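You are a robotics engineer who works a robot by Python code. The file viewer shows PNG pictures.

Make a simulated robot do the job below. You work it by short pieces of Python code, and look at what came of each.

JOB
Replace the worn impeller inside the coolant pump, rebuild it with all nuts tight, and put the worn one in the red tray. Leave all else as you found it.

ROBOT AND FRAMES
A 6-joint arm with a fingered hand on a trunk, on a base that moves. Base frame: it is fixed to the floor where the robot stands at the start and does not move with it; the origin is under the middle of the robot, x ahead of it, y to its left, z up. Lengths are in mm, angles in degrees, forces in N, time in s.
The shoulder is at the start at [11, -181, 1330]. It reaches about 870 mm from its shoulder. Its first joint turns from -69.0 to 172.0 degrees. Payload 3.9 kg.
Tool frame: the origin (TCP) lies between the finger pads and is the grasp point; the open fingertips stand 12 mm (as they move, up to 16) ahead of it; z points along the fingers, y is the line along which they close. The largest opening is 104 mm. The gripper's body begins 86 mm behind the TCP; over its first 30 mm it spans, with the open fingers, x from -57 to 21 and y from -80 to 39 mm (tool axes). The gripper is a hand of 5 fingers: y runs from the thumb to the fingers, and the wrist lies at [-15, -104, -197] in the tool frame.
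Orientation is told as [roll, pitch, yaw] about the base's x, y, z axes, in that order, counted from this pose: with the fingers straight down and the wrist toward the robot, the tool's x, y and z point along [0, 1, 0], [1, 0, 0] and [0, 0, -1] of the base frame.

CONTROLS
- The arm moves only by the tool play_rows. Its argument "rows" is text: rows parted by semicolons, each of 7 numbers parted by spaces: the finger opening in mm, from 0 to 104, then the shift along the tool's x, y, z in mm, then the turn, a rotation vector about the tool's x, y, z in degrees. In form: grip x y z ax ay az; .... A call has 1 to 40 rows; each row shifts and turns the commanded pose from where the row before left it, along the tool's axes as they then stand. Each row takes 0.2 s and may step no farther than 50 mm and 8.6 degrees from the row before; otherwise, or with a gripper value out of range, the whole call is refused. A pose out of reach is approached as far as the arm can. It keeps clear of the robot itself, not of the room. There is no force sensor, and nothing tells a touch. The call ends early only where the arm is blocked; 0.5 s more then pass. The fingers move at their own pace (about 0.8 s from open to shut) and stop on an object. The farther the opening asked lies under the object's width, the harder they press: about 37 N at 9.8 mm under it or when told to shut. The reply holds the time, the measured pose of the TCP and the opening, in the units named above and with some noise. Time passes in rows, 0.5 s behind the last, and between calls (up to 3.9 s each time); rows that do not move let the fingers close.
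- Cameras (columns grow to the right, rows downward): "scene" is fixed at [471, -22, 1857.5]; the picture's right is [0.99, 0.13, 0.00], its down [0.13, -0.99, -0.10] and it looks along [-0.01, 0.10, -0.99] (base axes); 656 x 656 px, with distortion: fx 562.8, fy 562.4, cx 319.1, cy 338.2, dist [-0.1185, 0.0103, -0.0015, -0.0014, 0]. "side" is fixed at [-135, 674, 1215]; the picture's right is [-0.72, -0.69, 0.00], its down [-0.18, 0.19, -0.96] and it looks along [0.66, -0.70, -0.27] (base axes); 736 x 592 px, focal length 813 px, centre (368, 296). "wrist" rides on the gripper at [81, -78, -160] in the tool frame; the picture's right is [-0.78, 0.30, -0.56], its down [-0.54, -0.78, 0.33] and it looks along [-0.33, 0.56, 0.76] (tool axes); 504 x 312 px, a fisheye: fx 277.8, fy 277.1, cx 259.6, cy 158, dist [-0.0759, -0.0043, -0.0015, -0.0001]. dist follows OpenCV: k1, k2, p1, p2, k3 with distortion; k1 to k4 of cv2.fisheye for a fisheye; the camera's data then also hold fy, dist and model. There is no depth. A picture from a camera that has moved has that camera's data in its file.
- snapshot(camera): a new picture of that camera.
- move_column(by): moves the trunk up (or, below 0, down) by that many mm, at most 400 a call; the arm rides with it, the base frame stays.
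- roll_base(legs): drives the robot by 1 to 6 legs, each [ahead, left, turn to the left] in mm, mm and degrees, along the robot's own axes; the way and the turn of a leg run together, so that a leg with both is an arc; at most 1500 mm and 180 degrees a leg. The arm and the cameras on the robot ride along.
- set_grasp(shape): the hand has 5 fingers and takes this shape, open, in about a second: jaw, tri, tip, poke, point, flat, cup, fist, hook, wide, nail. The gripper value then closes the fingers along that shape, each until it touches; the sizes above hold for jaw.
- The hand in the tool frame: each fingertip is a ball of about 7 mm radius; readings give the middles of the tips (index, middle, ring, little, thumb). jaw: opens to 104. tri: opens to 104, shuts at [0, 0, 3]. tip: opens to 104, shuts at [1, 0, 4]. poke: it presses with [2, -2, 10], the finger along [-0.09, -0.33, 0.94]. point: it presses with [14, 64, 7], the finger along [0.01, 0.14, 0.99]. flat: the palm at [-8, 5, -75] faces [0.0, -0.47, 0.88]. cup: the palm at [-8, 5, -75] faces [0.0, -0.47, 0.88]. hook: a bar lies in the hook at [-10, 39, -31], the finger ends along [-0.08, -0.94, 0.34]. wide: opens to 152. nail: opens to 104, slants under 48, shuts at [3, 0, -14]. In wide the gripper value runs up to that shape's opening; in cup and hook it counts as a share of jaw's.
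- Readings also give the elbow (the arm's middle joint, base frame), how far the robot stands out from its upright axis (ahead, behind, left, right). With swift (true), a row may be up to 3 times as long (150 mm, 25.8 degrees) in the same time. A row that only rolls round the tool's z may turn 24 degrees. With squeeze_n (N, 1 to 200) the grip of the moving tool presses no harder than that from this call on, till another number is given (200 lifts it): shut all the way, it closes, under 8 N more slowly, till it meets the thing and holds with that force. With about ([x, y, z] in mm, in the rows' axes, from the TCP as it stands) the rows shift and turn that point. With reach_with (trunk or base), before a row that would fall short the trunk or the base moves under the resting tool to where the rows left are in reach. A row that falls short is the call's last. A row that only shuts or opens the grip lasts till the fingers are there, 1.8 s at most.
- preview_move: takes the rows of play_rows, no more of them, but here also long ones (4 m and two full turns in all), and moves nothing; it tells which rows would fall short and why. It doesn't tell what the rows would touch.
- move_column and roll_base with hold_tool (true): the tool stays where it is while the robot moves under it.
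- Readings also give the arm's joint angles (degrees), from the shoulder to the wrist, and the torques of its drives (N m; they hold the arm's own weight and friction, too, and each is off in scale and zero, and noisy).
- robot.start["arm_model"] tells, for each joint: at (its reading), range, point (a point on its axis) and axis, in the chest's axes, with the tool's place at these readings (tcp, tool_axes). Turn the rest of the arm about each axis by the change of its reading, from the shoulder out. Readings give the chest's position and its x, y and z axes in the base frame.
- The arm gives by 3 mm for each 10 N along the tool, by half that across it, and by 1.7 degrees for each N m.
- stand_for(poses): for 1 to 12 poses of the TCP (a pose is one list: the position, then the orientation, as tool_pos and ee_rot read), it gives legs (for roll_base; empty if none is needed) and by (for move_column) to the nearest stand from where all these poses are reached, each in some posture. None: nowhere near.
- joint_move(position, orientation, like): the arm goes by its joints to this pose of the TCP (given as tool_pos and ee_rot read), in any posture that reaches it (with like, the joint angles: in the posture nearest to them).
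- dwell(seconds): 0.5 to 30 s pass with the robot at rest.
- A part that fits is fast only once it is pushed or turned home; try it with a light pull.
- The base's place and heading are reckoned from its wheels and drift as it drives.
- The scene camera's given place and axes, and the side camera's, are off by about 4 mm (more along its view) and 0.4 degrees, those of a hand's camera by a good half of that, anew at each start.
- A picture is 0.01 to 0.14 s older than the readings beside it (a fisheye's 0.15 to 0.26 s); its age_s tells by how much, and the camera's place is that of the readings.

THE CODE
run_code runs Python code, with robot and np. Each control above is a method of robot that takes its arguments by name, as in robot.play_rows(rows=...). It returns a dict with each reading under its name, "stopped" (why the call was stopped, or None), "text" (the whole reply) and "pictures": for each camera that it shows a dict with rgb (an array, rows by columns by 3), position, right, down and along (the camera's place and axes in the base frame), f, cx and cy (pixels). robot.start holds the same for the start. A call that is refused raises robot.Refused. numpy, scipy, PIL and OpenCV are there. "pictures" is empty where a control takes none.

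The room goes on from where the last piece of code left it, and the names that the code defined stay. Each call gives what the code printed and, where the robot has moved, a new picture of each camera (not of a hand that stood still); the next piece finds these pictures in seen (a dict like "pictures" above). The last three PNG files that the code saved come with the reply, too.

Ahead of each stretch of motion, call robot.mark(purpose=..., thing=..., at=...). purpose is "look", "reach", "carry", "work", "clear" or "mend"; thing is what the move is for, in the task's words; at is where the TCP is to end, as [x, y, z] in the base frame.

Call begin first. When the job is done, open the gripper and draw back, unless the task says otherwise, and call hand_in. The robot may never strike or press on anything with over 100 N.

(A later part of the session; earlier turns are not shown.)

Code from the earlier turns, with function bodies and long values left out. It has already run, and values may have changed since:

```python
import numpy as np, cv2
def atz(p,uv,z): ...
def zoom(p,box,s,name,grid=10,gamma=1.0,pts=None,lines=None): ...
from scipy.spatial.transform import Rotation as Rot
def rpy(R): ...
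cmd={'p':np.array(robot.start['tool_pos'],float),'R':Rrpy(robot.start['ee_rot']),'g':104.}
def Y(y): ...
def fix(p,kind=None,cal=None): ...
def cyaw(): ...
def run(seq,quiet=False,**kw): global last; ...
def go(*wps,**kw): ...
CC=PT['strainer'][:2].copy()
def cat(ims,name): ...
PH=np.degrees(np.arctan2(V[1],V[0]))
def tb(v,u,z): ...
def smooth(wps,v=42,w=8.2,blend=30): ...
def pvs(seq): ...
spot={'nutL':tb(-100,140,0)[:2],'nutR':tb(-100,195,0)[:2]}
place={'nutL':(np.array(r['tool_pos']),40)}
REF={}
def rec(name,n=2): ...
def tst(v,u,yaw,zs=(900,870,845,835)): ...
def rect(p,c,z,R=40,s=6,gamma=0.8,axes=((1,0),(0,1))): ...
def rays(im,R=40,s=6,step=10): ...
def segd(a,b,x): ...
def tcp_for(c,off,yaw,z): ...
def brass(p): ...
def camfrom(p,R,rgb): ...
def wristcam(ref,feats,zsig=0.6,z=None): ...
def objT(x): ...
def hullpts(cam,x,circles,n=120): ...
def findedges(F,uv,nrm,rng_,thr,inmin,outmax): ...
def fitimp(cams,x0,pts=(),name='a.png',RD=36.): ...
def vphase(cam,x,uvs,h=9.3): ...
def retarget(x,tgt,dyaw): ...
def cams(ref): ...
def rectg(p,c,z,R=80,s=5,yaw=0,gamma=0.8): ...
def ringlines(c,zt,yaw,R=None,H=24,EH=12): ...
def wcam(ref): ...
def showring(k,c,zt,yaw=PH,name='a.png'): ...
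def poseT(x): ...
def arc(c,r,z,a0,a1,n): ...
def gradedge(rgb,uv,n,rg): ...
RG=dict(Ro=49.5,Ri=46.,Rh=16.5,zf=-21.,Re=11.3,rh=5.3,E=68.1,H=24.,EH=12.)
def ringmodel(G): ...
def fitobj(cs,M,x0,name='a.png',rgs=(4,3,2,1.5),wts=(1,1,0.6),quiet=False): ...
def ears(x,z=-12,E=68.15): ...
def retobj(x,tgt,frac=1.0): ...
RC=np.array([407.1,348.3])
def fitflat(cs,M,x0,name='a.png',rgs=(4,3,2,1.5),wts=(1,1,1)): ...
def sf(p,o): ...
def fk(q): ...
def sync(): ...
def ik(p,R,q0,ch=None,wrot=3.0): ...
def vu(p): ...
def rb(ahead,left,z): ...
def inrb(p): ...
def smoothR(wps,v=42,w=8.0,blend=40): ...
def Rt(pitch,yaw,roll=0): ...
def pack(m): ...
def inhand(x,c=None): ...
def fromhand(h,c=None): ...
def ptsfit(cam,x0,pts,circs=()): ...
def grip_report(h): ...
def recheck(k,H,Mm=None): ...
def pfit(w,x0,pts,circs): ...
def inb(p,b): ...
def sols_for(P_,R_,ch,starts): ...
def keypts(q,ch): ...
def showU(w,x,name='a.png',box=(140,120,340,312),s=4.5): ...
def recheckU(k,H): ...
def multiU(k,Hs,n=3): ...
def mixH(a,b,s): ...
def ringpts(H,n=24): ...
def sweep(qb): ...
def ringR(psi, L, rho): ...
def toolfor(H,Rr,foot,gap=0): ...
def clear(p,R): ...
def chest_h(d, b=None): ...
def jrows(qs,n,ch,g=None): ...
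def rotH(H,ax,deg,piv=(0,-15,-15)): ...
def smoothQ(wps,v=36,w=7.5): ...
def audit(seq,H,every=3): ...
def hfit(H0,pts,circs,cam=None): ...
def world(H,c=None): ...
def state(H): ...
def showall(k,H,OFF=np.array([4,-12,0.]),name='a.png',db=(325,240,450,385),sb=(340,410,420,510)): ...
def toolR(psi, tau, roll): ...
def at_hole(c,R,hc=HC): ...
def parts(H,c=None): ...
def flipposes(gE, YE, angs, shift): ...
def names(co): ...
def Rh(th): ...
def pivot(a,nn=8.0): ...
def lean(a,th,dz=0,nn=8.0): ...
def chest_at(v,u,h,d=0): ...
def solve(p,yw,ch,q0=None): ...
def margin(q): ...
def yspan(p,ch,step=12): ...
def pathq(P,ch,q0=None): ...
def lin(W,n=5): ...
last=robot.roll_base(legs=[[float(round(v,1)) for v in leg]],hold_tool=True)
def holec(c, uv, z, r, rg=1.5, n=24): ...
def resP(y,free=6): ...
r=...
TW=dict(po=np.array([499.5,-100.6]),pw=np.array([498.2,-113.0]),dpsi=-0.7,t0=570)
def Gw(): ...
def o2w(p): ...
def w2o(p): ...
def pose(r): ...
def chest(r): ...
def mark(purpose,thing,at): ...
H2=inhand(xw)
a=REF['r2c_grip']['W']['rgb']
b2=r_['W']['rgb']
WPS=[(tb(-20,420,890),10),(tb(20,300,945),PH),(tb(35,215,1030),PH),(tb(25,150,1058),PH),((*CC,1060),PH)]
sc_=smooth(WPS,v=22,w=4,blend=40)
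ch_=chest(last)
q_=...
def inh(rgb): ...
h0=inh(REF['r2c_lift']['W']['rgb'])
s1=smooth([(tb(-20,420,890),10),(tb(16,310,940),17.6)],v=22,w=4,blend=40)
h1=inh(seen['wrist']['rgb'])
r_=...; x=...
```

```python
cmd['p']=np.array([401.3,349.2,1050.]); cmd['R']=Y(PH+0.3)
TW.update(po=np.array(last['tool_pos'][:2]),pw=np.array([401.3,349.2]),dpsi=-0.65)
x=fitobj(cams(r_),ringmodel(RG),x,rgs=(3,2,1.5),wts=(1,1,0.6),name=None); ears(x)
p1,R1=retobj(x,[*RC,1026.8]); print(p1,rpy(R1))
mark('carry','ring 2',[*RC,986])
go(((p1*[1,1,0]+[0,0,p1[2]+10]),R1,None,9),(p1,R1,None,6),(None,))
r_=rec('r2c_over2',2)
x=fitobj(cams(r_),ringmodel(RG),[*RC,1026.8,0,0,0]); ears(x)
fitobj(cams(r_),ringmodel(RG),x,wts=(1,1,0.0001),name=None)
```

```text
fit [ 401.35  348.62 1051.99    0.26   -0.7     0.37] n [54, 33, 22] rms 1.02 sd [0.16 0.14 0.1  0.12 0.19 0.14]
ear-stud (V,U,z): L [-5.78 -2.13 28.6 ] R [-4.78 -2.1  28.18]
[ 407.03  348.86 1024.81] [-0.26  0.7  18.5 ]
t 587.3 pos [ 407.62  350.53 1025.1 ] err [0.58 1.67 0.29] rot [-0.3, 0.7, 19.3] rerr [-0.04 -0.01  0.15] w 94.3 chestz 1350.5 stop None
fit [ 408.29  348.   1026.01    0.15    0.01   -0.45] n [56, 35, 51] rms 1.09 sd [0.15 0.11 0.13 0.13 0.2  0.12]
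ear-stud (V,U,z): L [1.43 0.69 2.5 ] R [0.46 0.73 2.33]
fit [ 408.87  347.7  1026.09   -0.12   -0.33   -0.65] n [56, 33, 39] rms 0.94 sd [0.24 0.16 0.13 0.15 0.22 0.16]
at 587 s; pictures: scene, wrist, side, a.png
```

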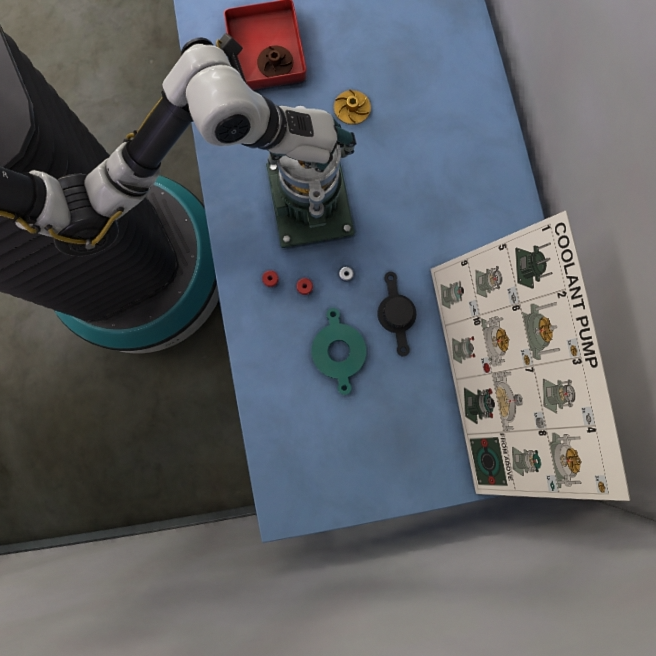

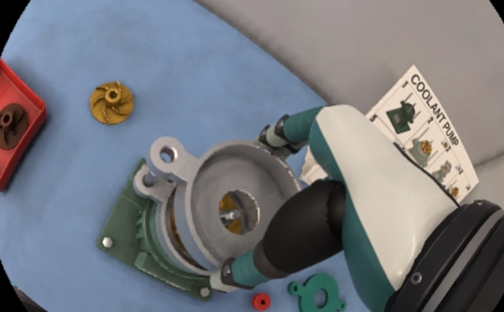

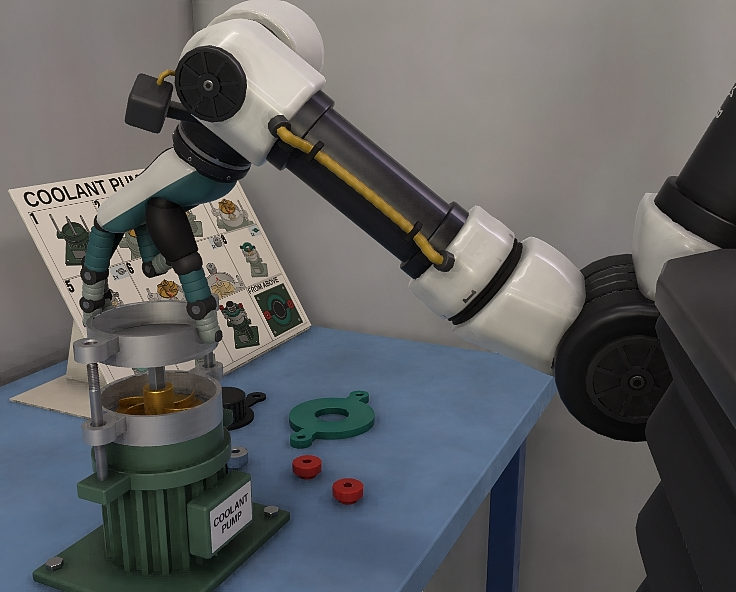

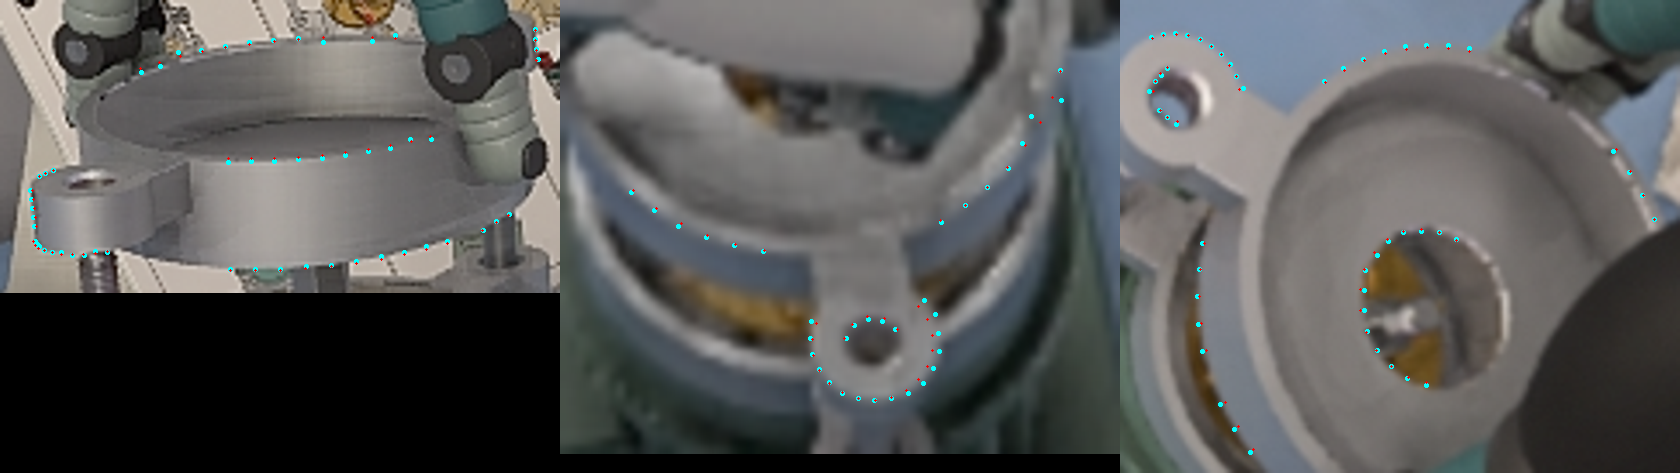

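```python
xa=np.array([408.6,347.85,1026.05,0.0,-0.15,-0.55])
cmd['p']=cmd['p']+[0.9,-0.3,0]; cmd['R']=Rot.from_rotvec([0,0,np.radians(-0.3)]).as_matrix()@cmd['R']
TW.update(po=np.array(last['tool_pos'][:2]),pw=cmd['p'][:2].copy(),dpsi=-0.95)
p1,R1=retobj(xa,[*RC,1025.3]); print(p1,rpy(R1))
go((p1,R1),(p1-[0,0,11],None,None,3),(None,))
r_=rec('r2c_in',2)
x=fitobj(cams(r_),ringmodel(RG),[*RC,1014.3,0,0,0]); ears(x); print(inh(r_['W']['rgb']),last['fingertips'],last['joint torques'])
```

```text
[ 406.42  349.   1024.06] [-0.26  0.85 18.75]
t 588.7 pos [ 407.12  347.68 1011.5 ] err [ 0.7  -1.33 -1.56] rot [-0.2, 0.7, 19.5] rerr [ 0.1  -0.12 -0.2 ] w 94.4 chestz 1350.2 stop None
fit [ 407.57  348.26 1014.19    1.81    0.52   -1.08] n [55, 33, 44] rms 0.97 sd [0.15 0.11 0.11 0.13 0.16 0.13]
ear-stud (V,U,z): L [ 1.49 -0.08 -7.36] R [ -0.98  -0.14 -11.46]
[ 1.19 66.72 -0.15  0.21] [[7.5, 53.8, 4.5], [-8.4, 53.0, 4.2], [-25.8, -3.4, -65.1], [-36.8, -5.9, -69.6], [0.1, -54.7, 3.0]] [11.25, 2.0, 0.27, 7.19, -0.63, 0.67, 0.01]
at 589 s; pictures: scene, wrist, side, a.png
```

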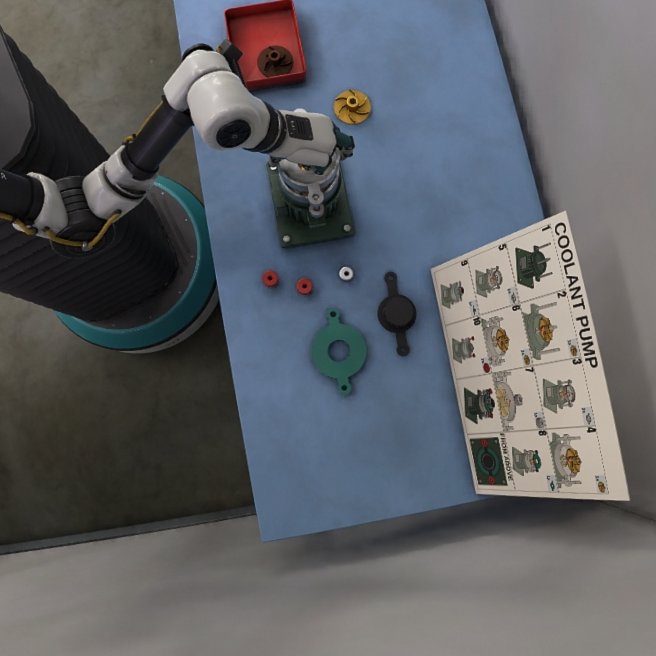

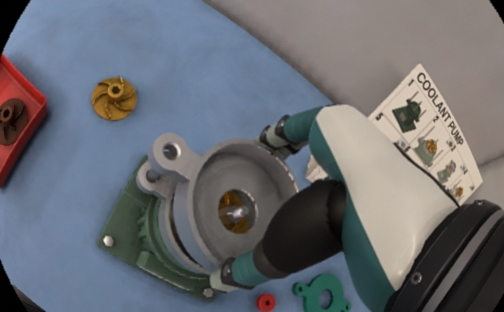

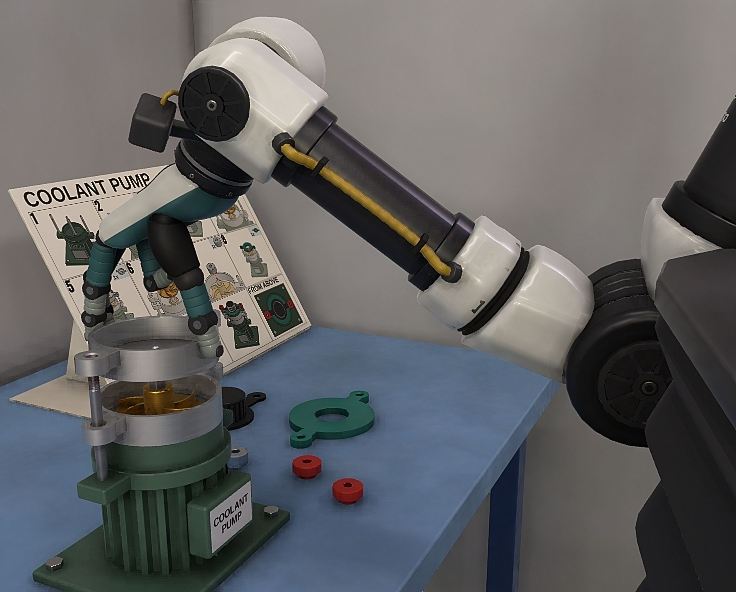

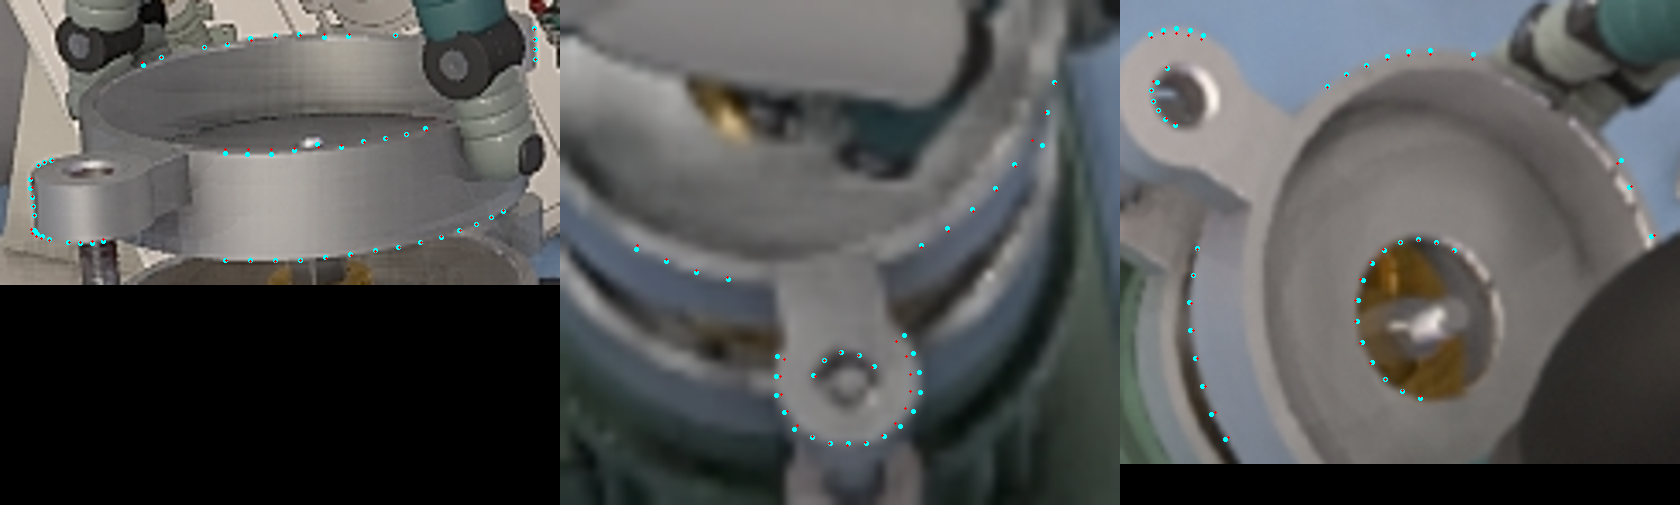

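```python
p1,R1=retobj(x,[RC[0]+0.1,RC[1],1008.0],0.85); print(p1,rpy(R1))
go((p1,R1,None,3.2),(p1-[0,0,14],None,None,7),(p1-[0,0,19.8],None,None,3),(None,))
r_=rec('r2c_seat',2)
x=fitobj(cams(r_),ringmodel(RG),[*RC,988.2,0,0,0]); ears(x); print(last['fingertips'],last['joint torques'])
cat([zoom(r_['D'],(70,320,240,480),5,None,grid=0),zoom(REF['r2_grip']['D'],(70,320,240,480),5,None,grid=0)],'b.png')
```

```text
[ 406.06  349.   1006.84] [-1.8   0.44 19.65]
t 590.2 pos [407.63 348.07 987.7 ] err [ 1.57 -0.93  0.66] rot [-1.5, 0.3, 20.4] rerr [ 0.33 -0.03 -0.2 ] w 94.3 chestz 1350.2 stop None
fit [407.68 348.01 989.21   0.93   0.07  -0.26] n [58, 35, 41] rms 1.04 sd [0.17 0.11 0.11 0.11 0.15 0.14]
ear-stud (V,U,z): L [  0.62   0.34 -33.38] R [  0.11   0.36 -35.4 ]
[[7.5, 53.8, 4.5], [-9.9, 52.7, 4.3], [-25.8, -3.4, -65.1], [-36.8, -5.9, -69.6], [-0.8, -53.9, 3.0]] [9.94, 1.21, 0.33, 7.31, -0.29, 0.27, -0.15]
at 590 s; pictures: scene, wrist, side, a.png, b.png
```

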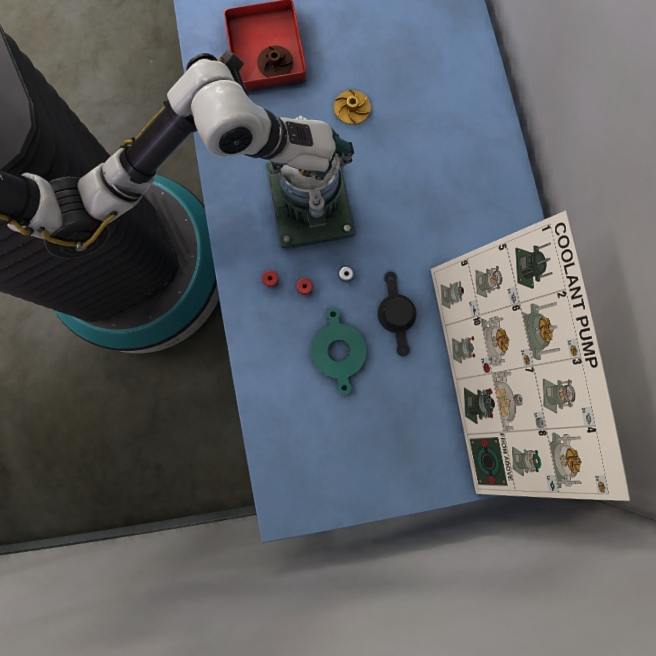

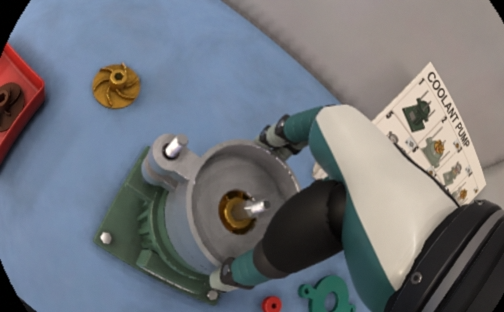

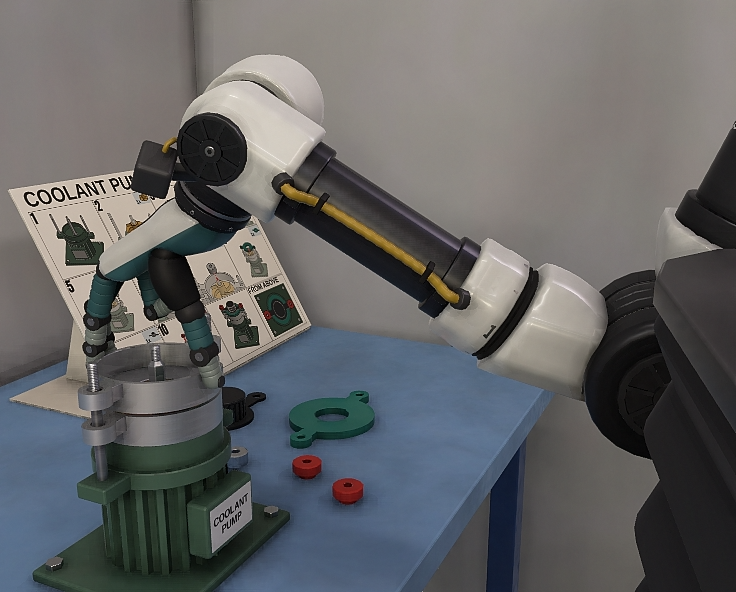

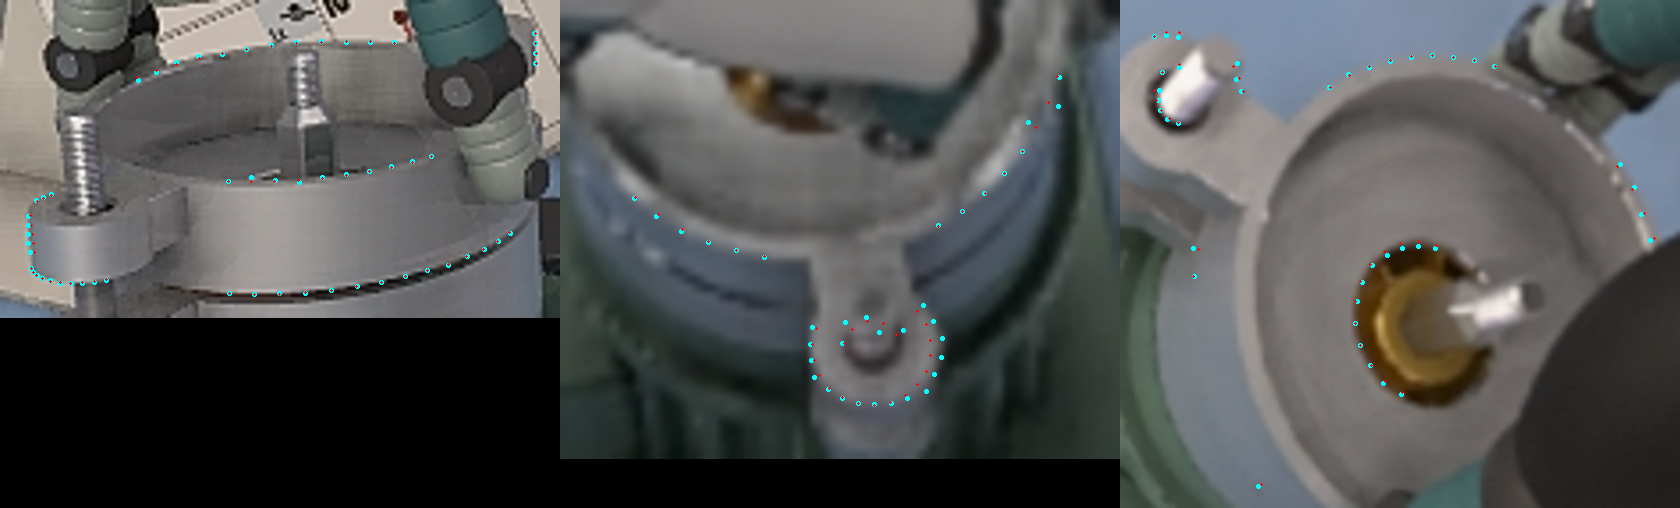

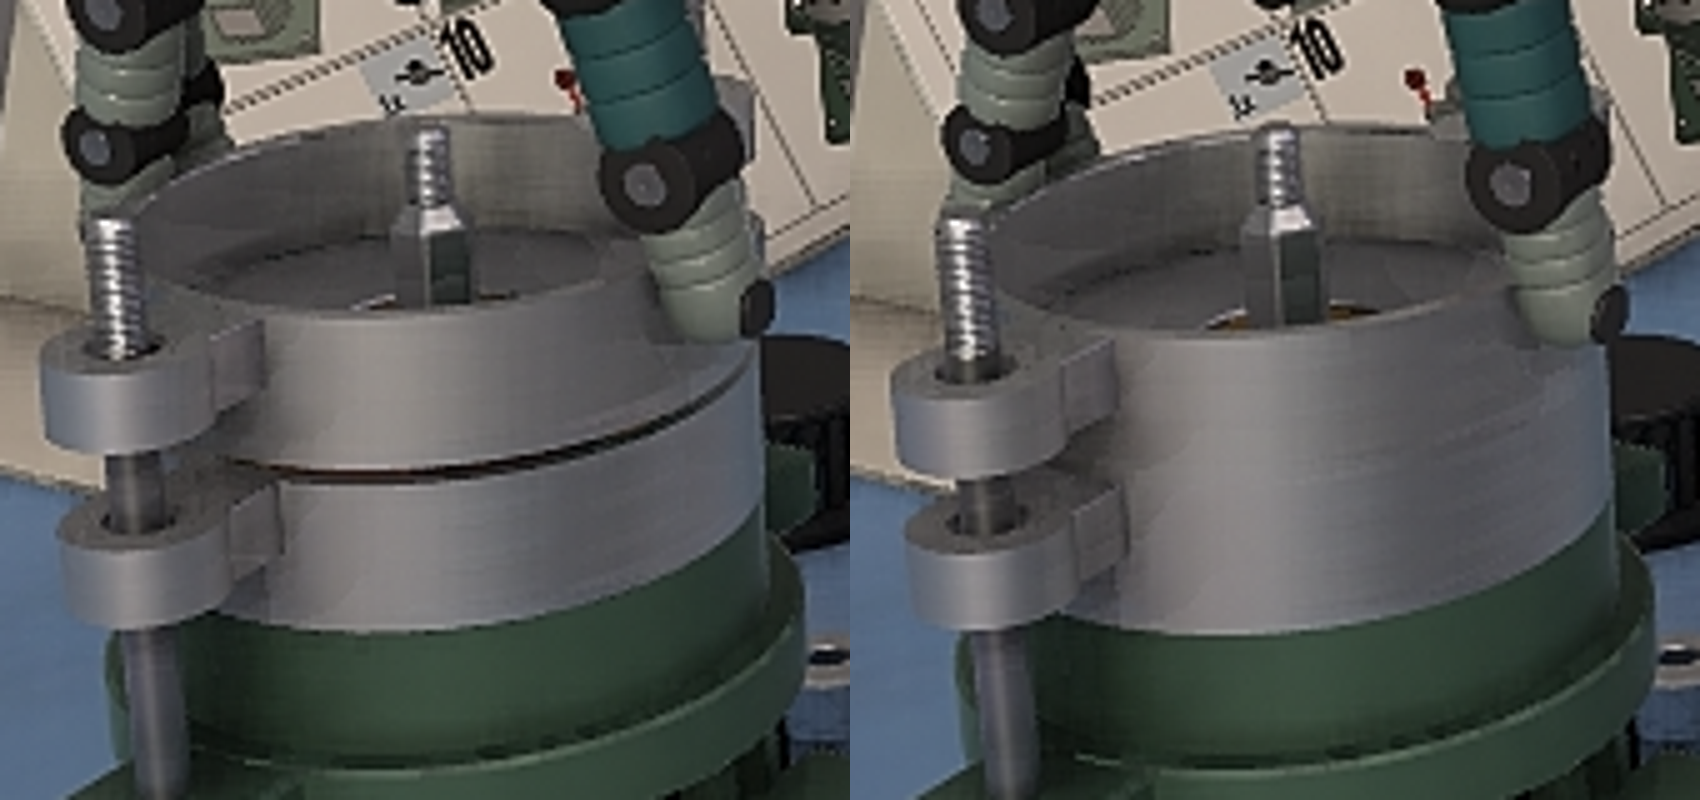

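```python
go((cmd['p']+[-0.5,0.2,-2.4],None,None,3),(None,),(None,None,104))
r_=rec('r2c_open',2); print(last['fingertips'])
x=fitobj(cams(r_),ringmodel(RG),[*RC,987.5,0,0,0],name=None); ears(x)
x0=fitobj(cams(REF['r2_grip']),ringmodel(RG),[*RC,987.5,0,0,0],name=None)
cat([zoom(r_['D'],(70,320,240,480),5,None,grid=0),zoom(REF['r2_grip']['D'],(70,320,240,480),5,None,grid=0)],'b.png')
```

```text
t 595.7 pos [404.92 348.01 984.9 ] err [-0.63 -1.19  0.26] rot [-1.6, 0.4, 20.8] rerr [0.21 0.03 0.2 ] w 96.0 chestz 1350.7 stop None
[[8.6, 58.7, 2.8], [-9.9, 57.3, 3.8], [-25.8, -3.4, -65.1], [-36.8, -5.9, -69.6], [-0.2, -59.6, 2.0]]
fit [408.06 348.18 986.59  -0.41   0.12  -1.05] n [47, 32, 44] rms 1.14 sd [0.19 0.12 0.13 0.17 0.19 0.17]
ear-stud (V,U,z): L [  1.96   0.58 -37.59] R [ -0.42   0.59 -36.43]
fit [407.88 349.58 986.81   0.05  -0.11   0.55] n [47, 28, 29] rms 1.28 sd [0.19 0.15 0.13 0.15 0.18 0.17]
at 598 s; pictures: scene, wrist, side, b.png
```

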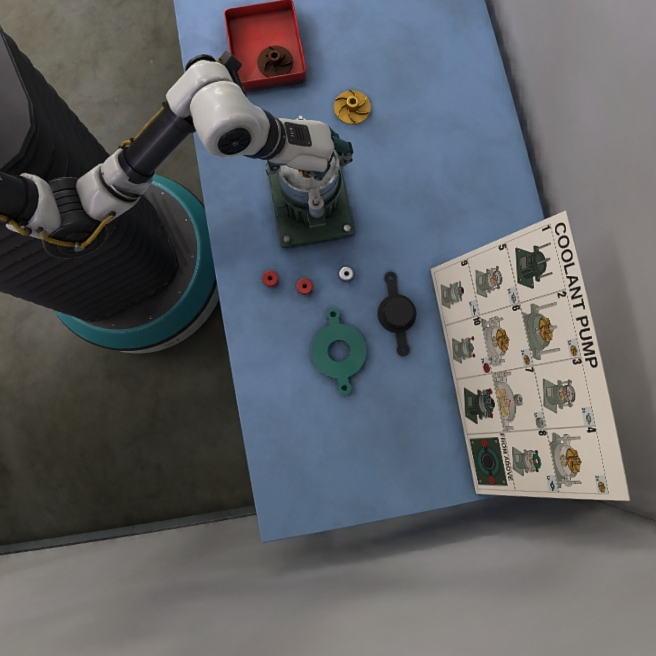

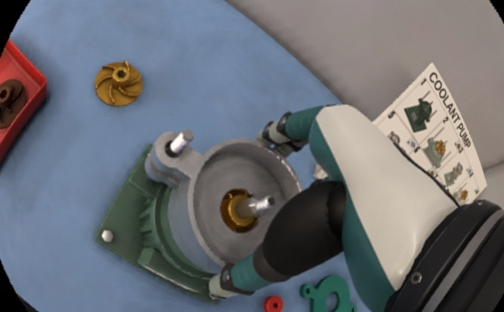

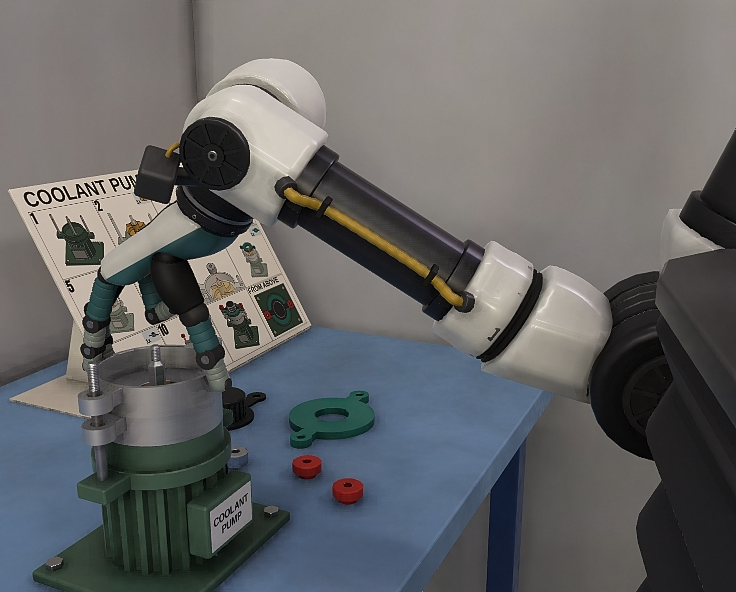

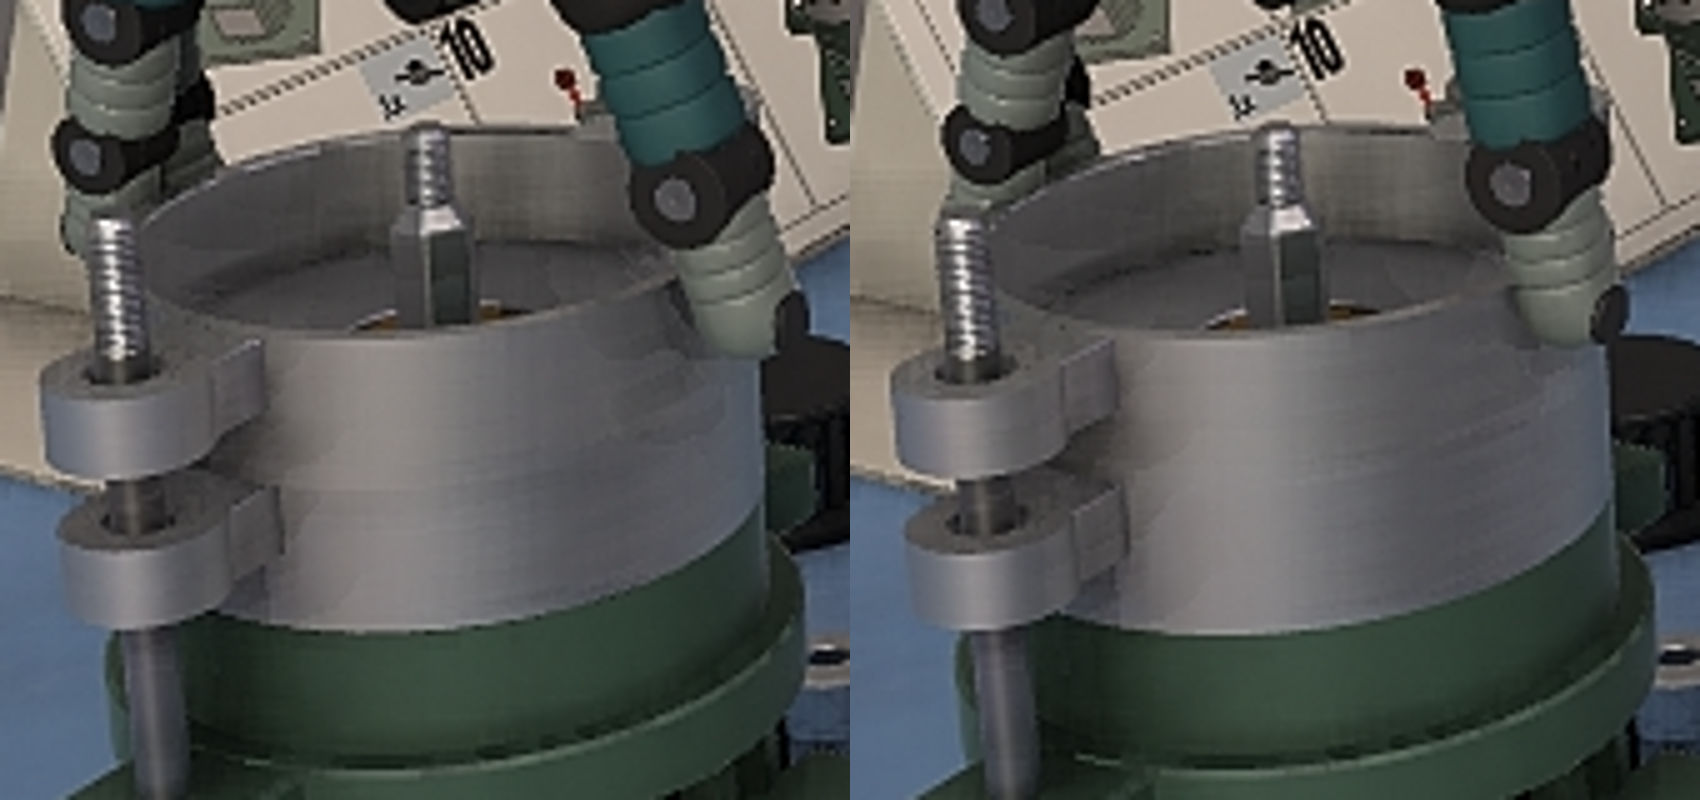

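```python
for k in ['i3_hover','i3_grip','i3_14','i3_25','i3_up','i3_set','i3_left','i2_grip','i2_set','i2b_hover','i2b_grip','i2b_lift','i2b_over','i2b_stub','i2b_hex','i2b_seat','in_hover','in_grip','in_over','in_stub','in_hex','in_mid','in_seat','in_left']:
    r=REF[k]['r']; c=REF[k]['cmd']; print(k,np.round(c['p'],1),np.round(rpy(c['R']),1),c['g'],r['tool_pos'],r['width'],[r['fingertips'][i] for i in (0,1,4)])
print(spot,place)
ims=[zoom(REF[k]['W'],(170,120,330,280),4,None,grid=10) for k in ('i2b_hover','i2b_grip','i3_grip')]
cat(ims,'a.png')
ims=[]
for k in ('i2b_over','i2b_hex','i3_25','i3_grip'):
    ims.append(zoom(REF[k]['D'],(105,290,215,410),4.5,None,grid=10))
cat(ims,'b.png')
```

```text
i3_hover [ 407.1  348.2 1016. ] [ 0.   0.  18.6] 38.0 [406.3, 349.0, 1015.8] 38.4 [[8.4, 25.3, 4.1], [-6.8, 26.5, 4.2], [-0.5, -27.3, 2.9]]
i3_grip [406.9 348.8 992. ] [ 0.   0.  18.6] 10.0 [407.0, 349.4, 992.8] 17.0 [[9.1, 14.2, 3.6], [-8.9, 14.7, 2.9], [-0.2, -16.9, 2.8]]
i3_14 [ 406.9  348.8 1006. ] [ 0.   0.  18.6] 10.0 [406.8, 349.6, 1005.5] 15.5 [[8.7, 13.2, 3.9], [-9.0, 14.7, 4.2], [-0.4, -16.4, 3.0]]
i3_25 [ 406.9  348.8 1017. ] [ 0.   0.  18.6] 10.0 [407.0, 348.1, 1016.5] 15.4 [[8.7, 13.2, 3.9], [-9.0, 14.7, 4.2], [-0.5, -16.8, 2.7]]
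i3_up [ 406.9  348.8 1031. ] [ 0.   0.  18.6] 10.0 [406.9, 349.4, 1031.7] 16.2 [[8.9, 12.4, 4.3], [-9.4, 15.3, 2.2], [-0.1, -16.1, 2.7]]
i3_set [460.4 550.7 843.7] [ 0.  0. 25.] 10.0 [460.1, 548.8, 843.8] 15.8 [[8.0, 12.9, 3.7], [-8.2, 14.6, 3.7], [1.1, -15.0, 2.5]]
i3_left [460.4 550.7 865.7] [ 0.  0. 25.] 36.0 [460.7, 550.3, 866.0] 37.0 [[7.9, 24.7, 3.5], [-7.2, 25.4, 4.1], [0.1, -25.7, 2.6]]
i2_grip [407.7 348.6 968. ] [ 0.   0.  18.6] 10.0 [407.1, 348.9, 967.8] 17.6 [[8.0, 14.0, 4.5], [-8.3, 12.7, 3.3], [0.2, -16.6, 3.0]]
i2_set [438.  648.7 843.4] [ 0.  0. 35.] 10.0 [439.2, 647.5, 843.8] 16.7 [[8.0, 14.0, 4.5], [-8.5, 12.0, 3.0], [-0.9, -16.0, 1.8]]
i2b_hover [438.  648.7 865.4] [ 0.  0. 35.] 37.0 [438.8, 649.3, 865.6] 35.1 [[8.2, 25.5, 4.2], [-9.1, 24.7, 4.3], [-0.5, -26.6, 3.0]]
i2b_grip [437.3 649.8 842.6] [ 0.  0. 35.] 10.0 [439.0, 649.5, 842.1] 19.3 [[9.2, 15.7, 3.6], [-9.3, 15.4, 2.7], [0.2, -14.7, 1.9]]
i2b_lift [437.3 649.8 867.6] [ 0.  0. 35.] 10.0 [439.0, 648.5, 868.4] 19.3 [[9.2, 15.7, 3.6], [-9.3, 15.4, 2.7], [0.2, -14.7, 1.9]]
i2b_over [ 405.1  346.6 1033. ] [ 0.   0.  26.5] 10.0 [402.6, 345.6, 1033.0] 17.8 [[9.2, 15.7, 3.6], [-8.9, 14.0, 2.5], [0.2, -14.7, 1.9]]
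i2b_stub [ 406.8  347.2 1017.8] [ 0.4 -0.1 31.1] 10.0 [407.3, 347.0, 1019.2] 17.8 [[9.2, 15.7, 3.6], [-8.9, 14.0, 2.5], [0.2, -14.7, 1.9]]
i2b_hex [ 406.6  347.  1004.8] [ 0.4 -0.1 31.1] 10.0 [405.5, 346.7, 1006.1] 17.3 [[8.2, 16.0, 3.6], [-8.9, 14.0, 2.5], [-1.6, -15.2, 3.2]]
i2b_seat [406.6 347.  965.8] [ 0.4 -0.1 31.1] 10.0 [405.7, 347.3, 968.2] 18.3 [[8.2, 16.0, 3.6], [-8.9, 14.0, 2.5], [-0.1, -14.9, 1.8]]
in_hover [564.8 598.3 866. ] [ 0.  0. 24.] 38.0 [565.6, 597.5, 867.1] 38.8 [[8.9, 26.5, 4.3], [-9.2, 26.5, 4.0], [0.0, -26.5, 3.1]]
in_grip [563.9 598.  841. ] [ 0.  0. 24.] 10.0 [565.2, 598.0, 841.3] 18.8 [[8.9, 14.0, 4.3], [-8.5, 12.8, 3.4], [0.0, -16.7, 1.9]]
in_over [ 407.5  352.9 1034. ] [0. 0. 5.] 10.0 [407.4, 352.9, 1034.1] 14.2 [[7.6, 7.0, 1.4], [-7.8, 13.7, 3.7], [-1.7, -16.7, 2.9]]
in_stub [ 409.3  355.7 1022.2] [-3.4  1.7  1.4] 10.0 [409.2, 354.7, 1023.1] 12.9 [[7.8, 8.0, 2.0], [-8.4, 13.6, 3.3], [-0.4, -17.2, 2.6]]
in_hex [ 408.9  355.3 1009.2] [-3.4  1.7  1.4] 10.0 [407.7, 354.6, 1009.7] 12.7 [[7.8, 8.0, 2.0], [-8.4, 13.6, 3.3], [-0.4, -17.2, 2.6]]
in_mid [409.2 356.3 976.2] [-3.4  1.7  1.4] 10.0 [408.8, 354.8, 978.3] 14.7 [[7.8, 8.0, 2.0], [-8.8, 13.5, 3.8], [-0.4, -17.2, 2.6]]
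in_seat [409.4 356.5 945.7] [-3.4  1.7  1.4] 10.0 [408.7, 355.7, 948.1] 14.5 [[7.7, 6.7, 2.0], [-8.8, 13.5, 3.8], [-0.9, -17.6, 3.1]]
in_left [ 409.  348. 1050.] [ 0.  0. 10.] 50.0 [408.3, 346.3, 1049.2] 49.0 [[8.0, 32.7, 4.5], [-8.8, 31.4, 3.9], [-0.1, -33.2, 3.9]]
{'nutL': array([356.9 , 183.62]), 'nutR': array([421.73, 179.04]), 'str': array([596.99, 153.54]), 'cov': array([501.06,  68.55]), 'sn': array([494.38, 214.  ]), 'i3': array([460.35, 550.7 ]), 'r2': array([588.31, -49.82]), 'i2': array([437.98, 648.68])} {'nutL': (array([356.1, 184.3, 834.7]), 40), 'nutR': (array([420.4, 177.6, 834.7]), 42), 'str': (array([597.3, 152.3, 840.9]), np.float64(18.57504453369433)), 'cov': (array([501.2,  68.2, 831.7]), np.float64(18.57504453369433)), 'sn': (array([494.38, 214.  , 833.3 ]), 60), 'i3': (array([460.35, 550.7 , 843.7 ]), 25), 'r2': (array([588.31, -49.82, 843.7 ]), -8), 'i2': (array([437.98, 648.68, 843.4 ]), 35), 'r1': (array([500.58,  69.97, 853.6 ]), np.float64(18.57504453369433))}
at 598 s; pictures: a.png, b.png
```

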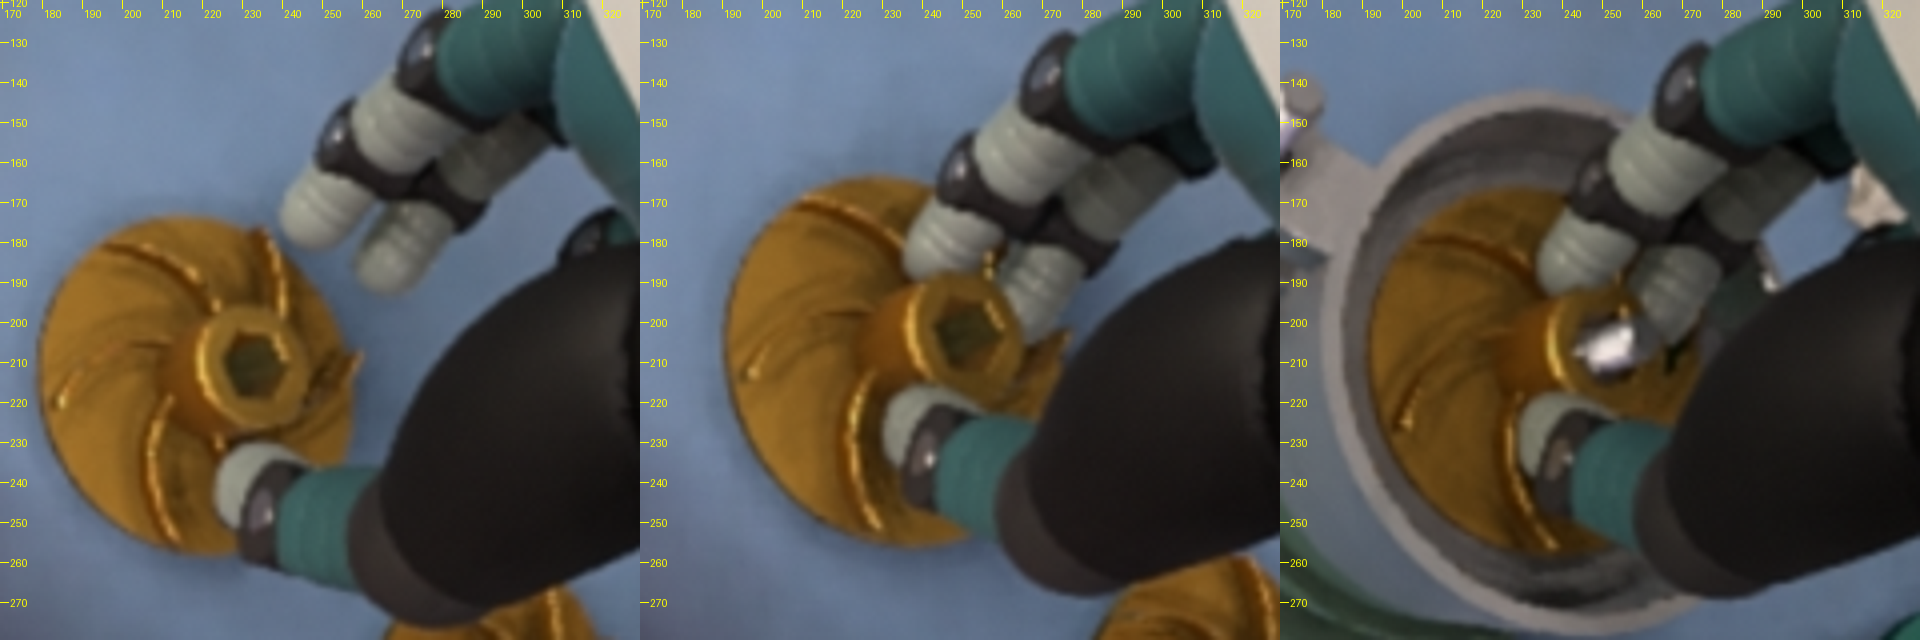

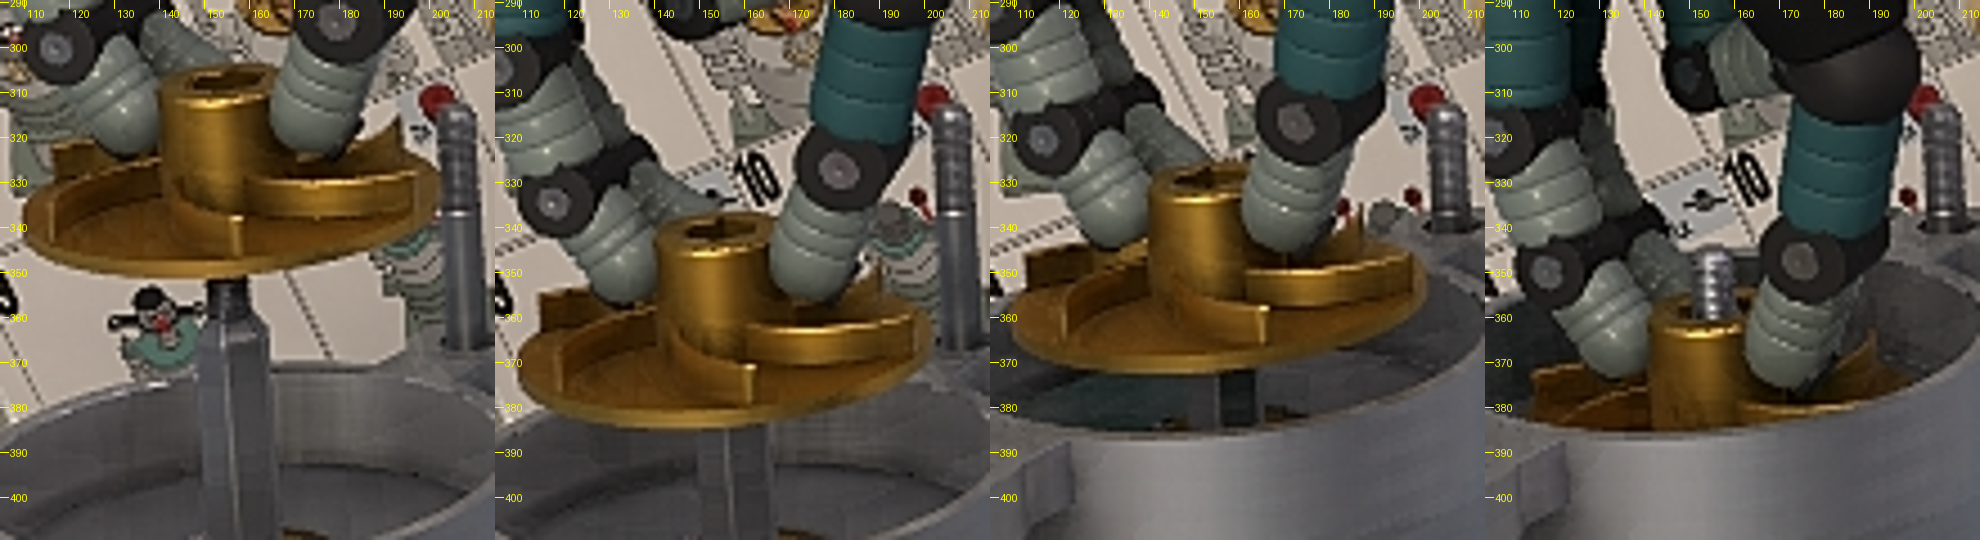

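```python
I3=np.array([460.4,550.7]); yh_=cmd['R'][:,1]
mark('clear','ring 2',cmd['p']+[0,0,35])
s0=[(cmd['p']+yh_*0.8+[0,0,4],cmd['R'],104.),(cmd['p']+yh_*1.0+[0,0,14],cmd['R'],104.)]
sv=dict(cmd); cmd['p'],cmd['R']=s0[-1][0],Y(cyaw())
s1=smooth([((*CC,1036),PH+1,104),(tb(55,-95,1040),24,70),(tb(112,-172,960),29,40),((*I3,865),30,37)],v=40,blend=30); cmd.update(sv)
sq=s0+s1+[s1[-1]]; 
for p,R,g in sq: print(vu(p),round(g))
if pvs(sq):
    mark('reach','top impeller',[*I3,842.6]); run(sq)
    r_=rec('i3b_hover',2); wc=wcam(r_)
    print(holec(wc,(232,211),843.5,11.7,2.0))
    cat([zoom(r_['W'],(170,150,300,280),6,None,grid=10),rays(rect(wc,I3,828.8,s=8),s=8)],'a.png')
```

```text
[ -0.  -1. 989.] 104
[ -0.  -1. 999.] 104
[  -0.   -1. 1018.] 104
[  15.  -26. 1037.] 95
[  35.  -60. 1039.] 83
[  55.  -93. 1035.] 71
[  73. -120. 1014.] 60
[  91. -144.  989.] 51
[ 107. -166.  961.] 42
[ 113. -173.  924.] 39
[ 114. -174.  885.] 38
[ 115. -175.  865.] 37
[ 115. -175.  865.] 37
13 every row is in reach
t 601.7 pos [460.1  551.22 863.8 ] err [-0.3   0.52 -1.2 ] rot [-0.2, -0.2, 30.9] rerr [-0.07 -0.27 -0.05] w 38.1 chestz 1351.6 stop None
(array([458.65, 552.98, 843.5 ]), np.float64(11.78956206375758))
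at 602 s; pictures: scene, wrist, side, a.png
```

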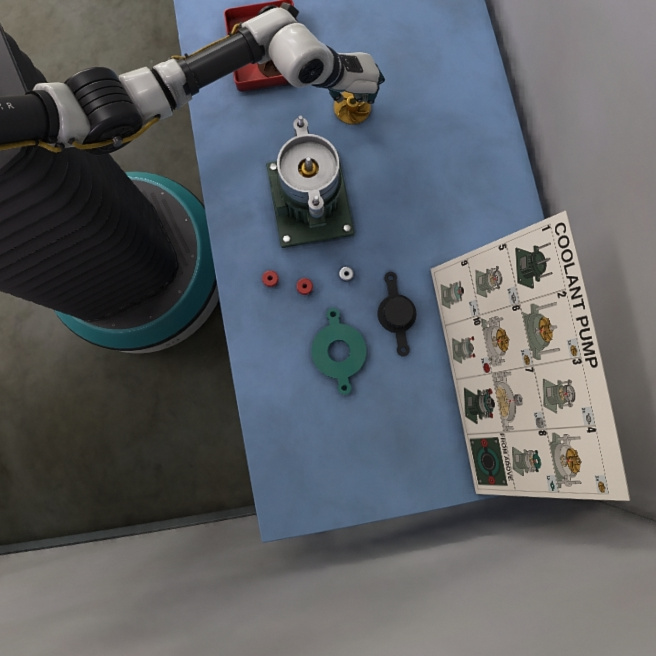

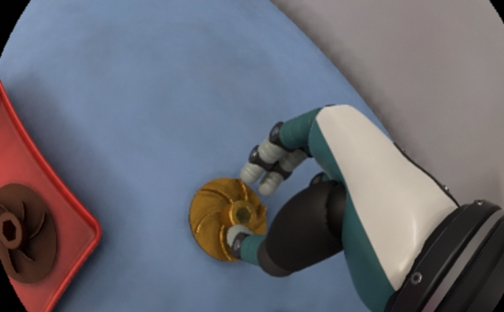

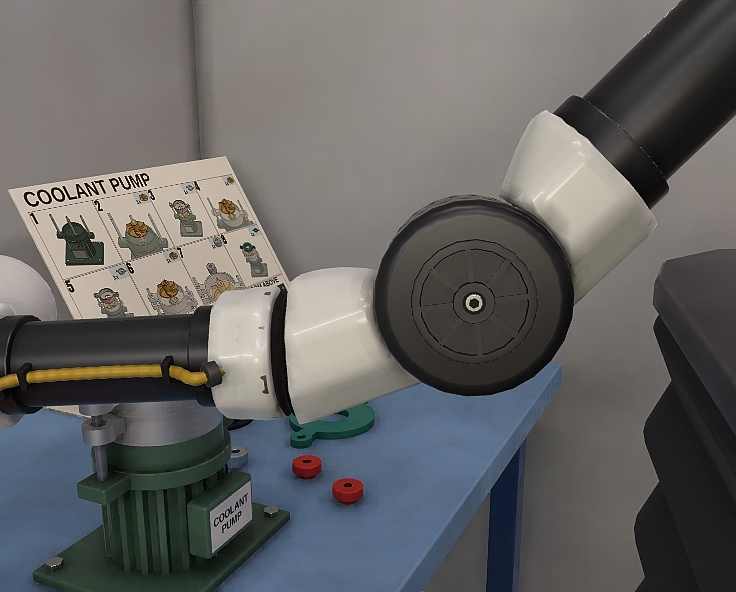

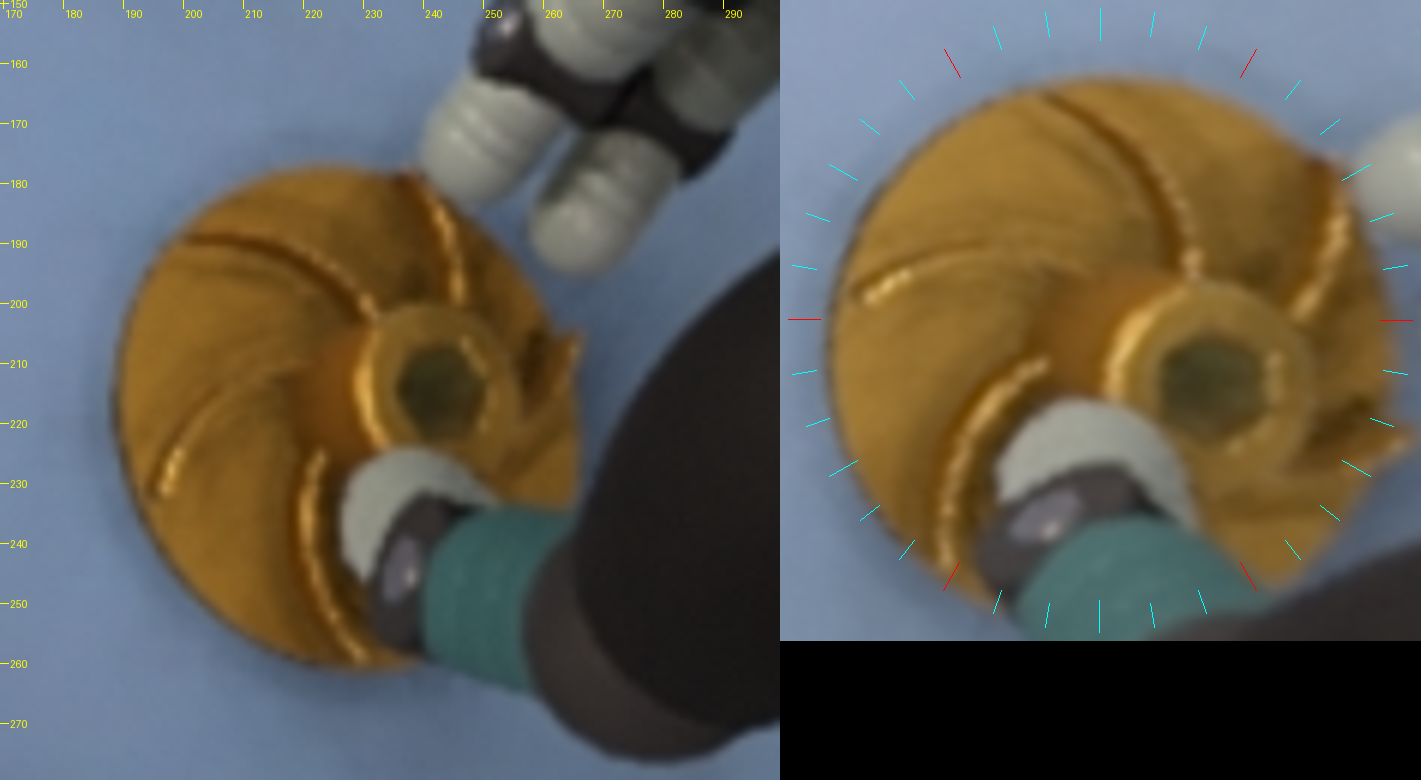

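```python
hc,rr=holec(wc,(242.8,214.3),843.5,11.7,1.5); print(hc,rr,atz(wc,(242.8,214.3),843.5))
xi=fitimp([wc],[hc[0],hc[1],819.5,0,0],pts=[(wc,(0,0,24),(242.8,214.3))],name='a.png')
w2=wcam(REF['i2b_hover']); print('i2b',atz(w2,(233.3,211.3),843.5),REF['i2b_grip']['cmd']['p'])
w3=wcam(REF['i3_left']); zoom(REF['i3_left']['W'],(170,150,300,280),6,'b.png',grid=10)
Sx=fix(REF['r2c_hover']['S']); zoom(Sx,(325,80,380,135),12,'c.png',grid=5)
```

```text
[465.15 544.99 843.5 ] 12.363553633194764 [465.48 545.54 843.5 ]
imp [466.26 544.78 818.89  -0.84  -0.41] scale 1.003 n [99] rms 0.54 sd [1.17 0.36 2.14 0.45 0.51]
i2b [437.49 649.7  843.5 ] [437.28 649.79 842.6 ]
at 602 s; pictures: a.png, b.png, c.png
```

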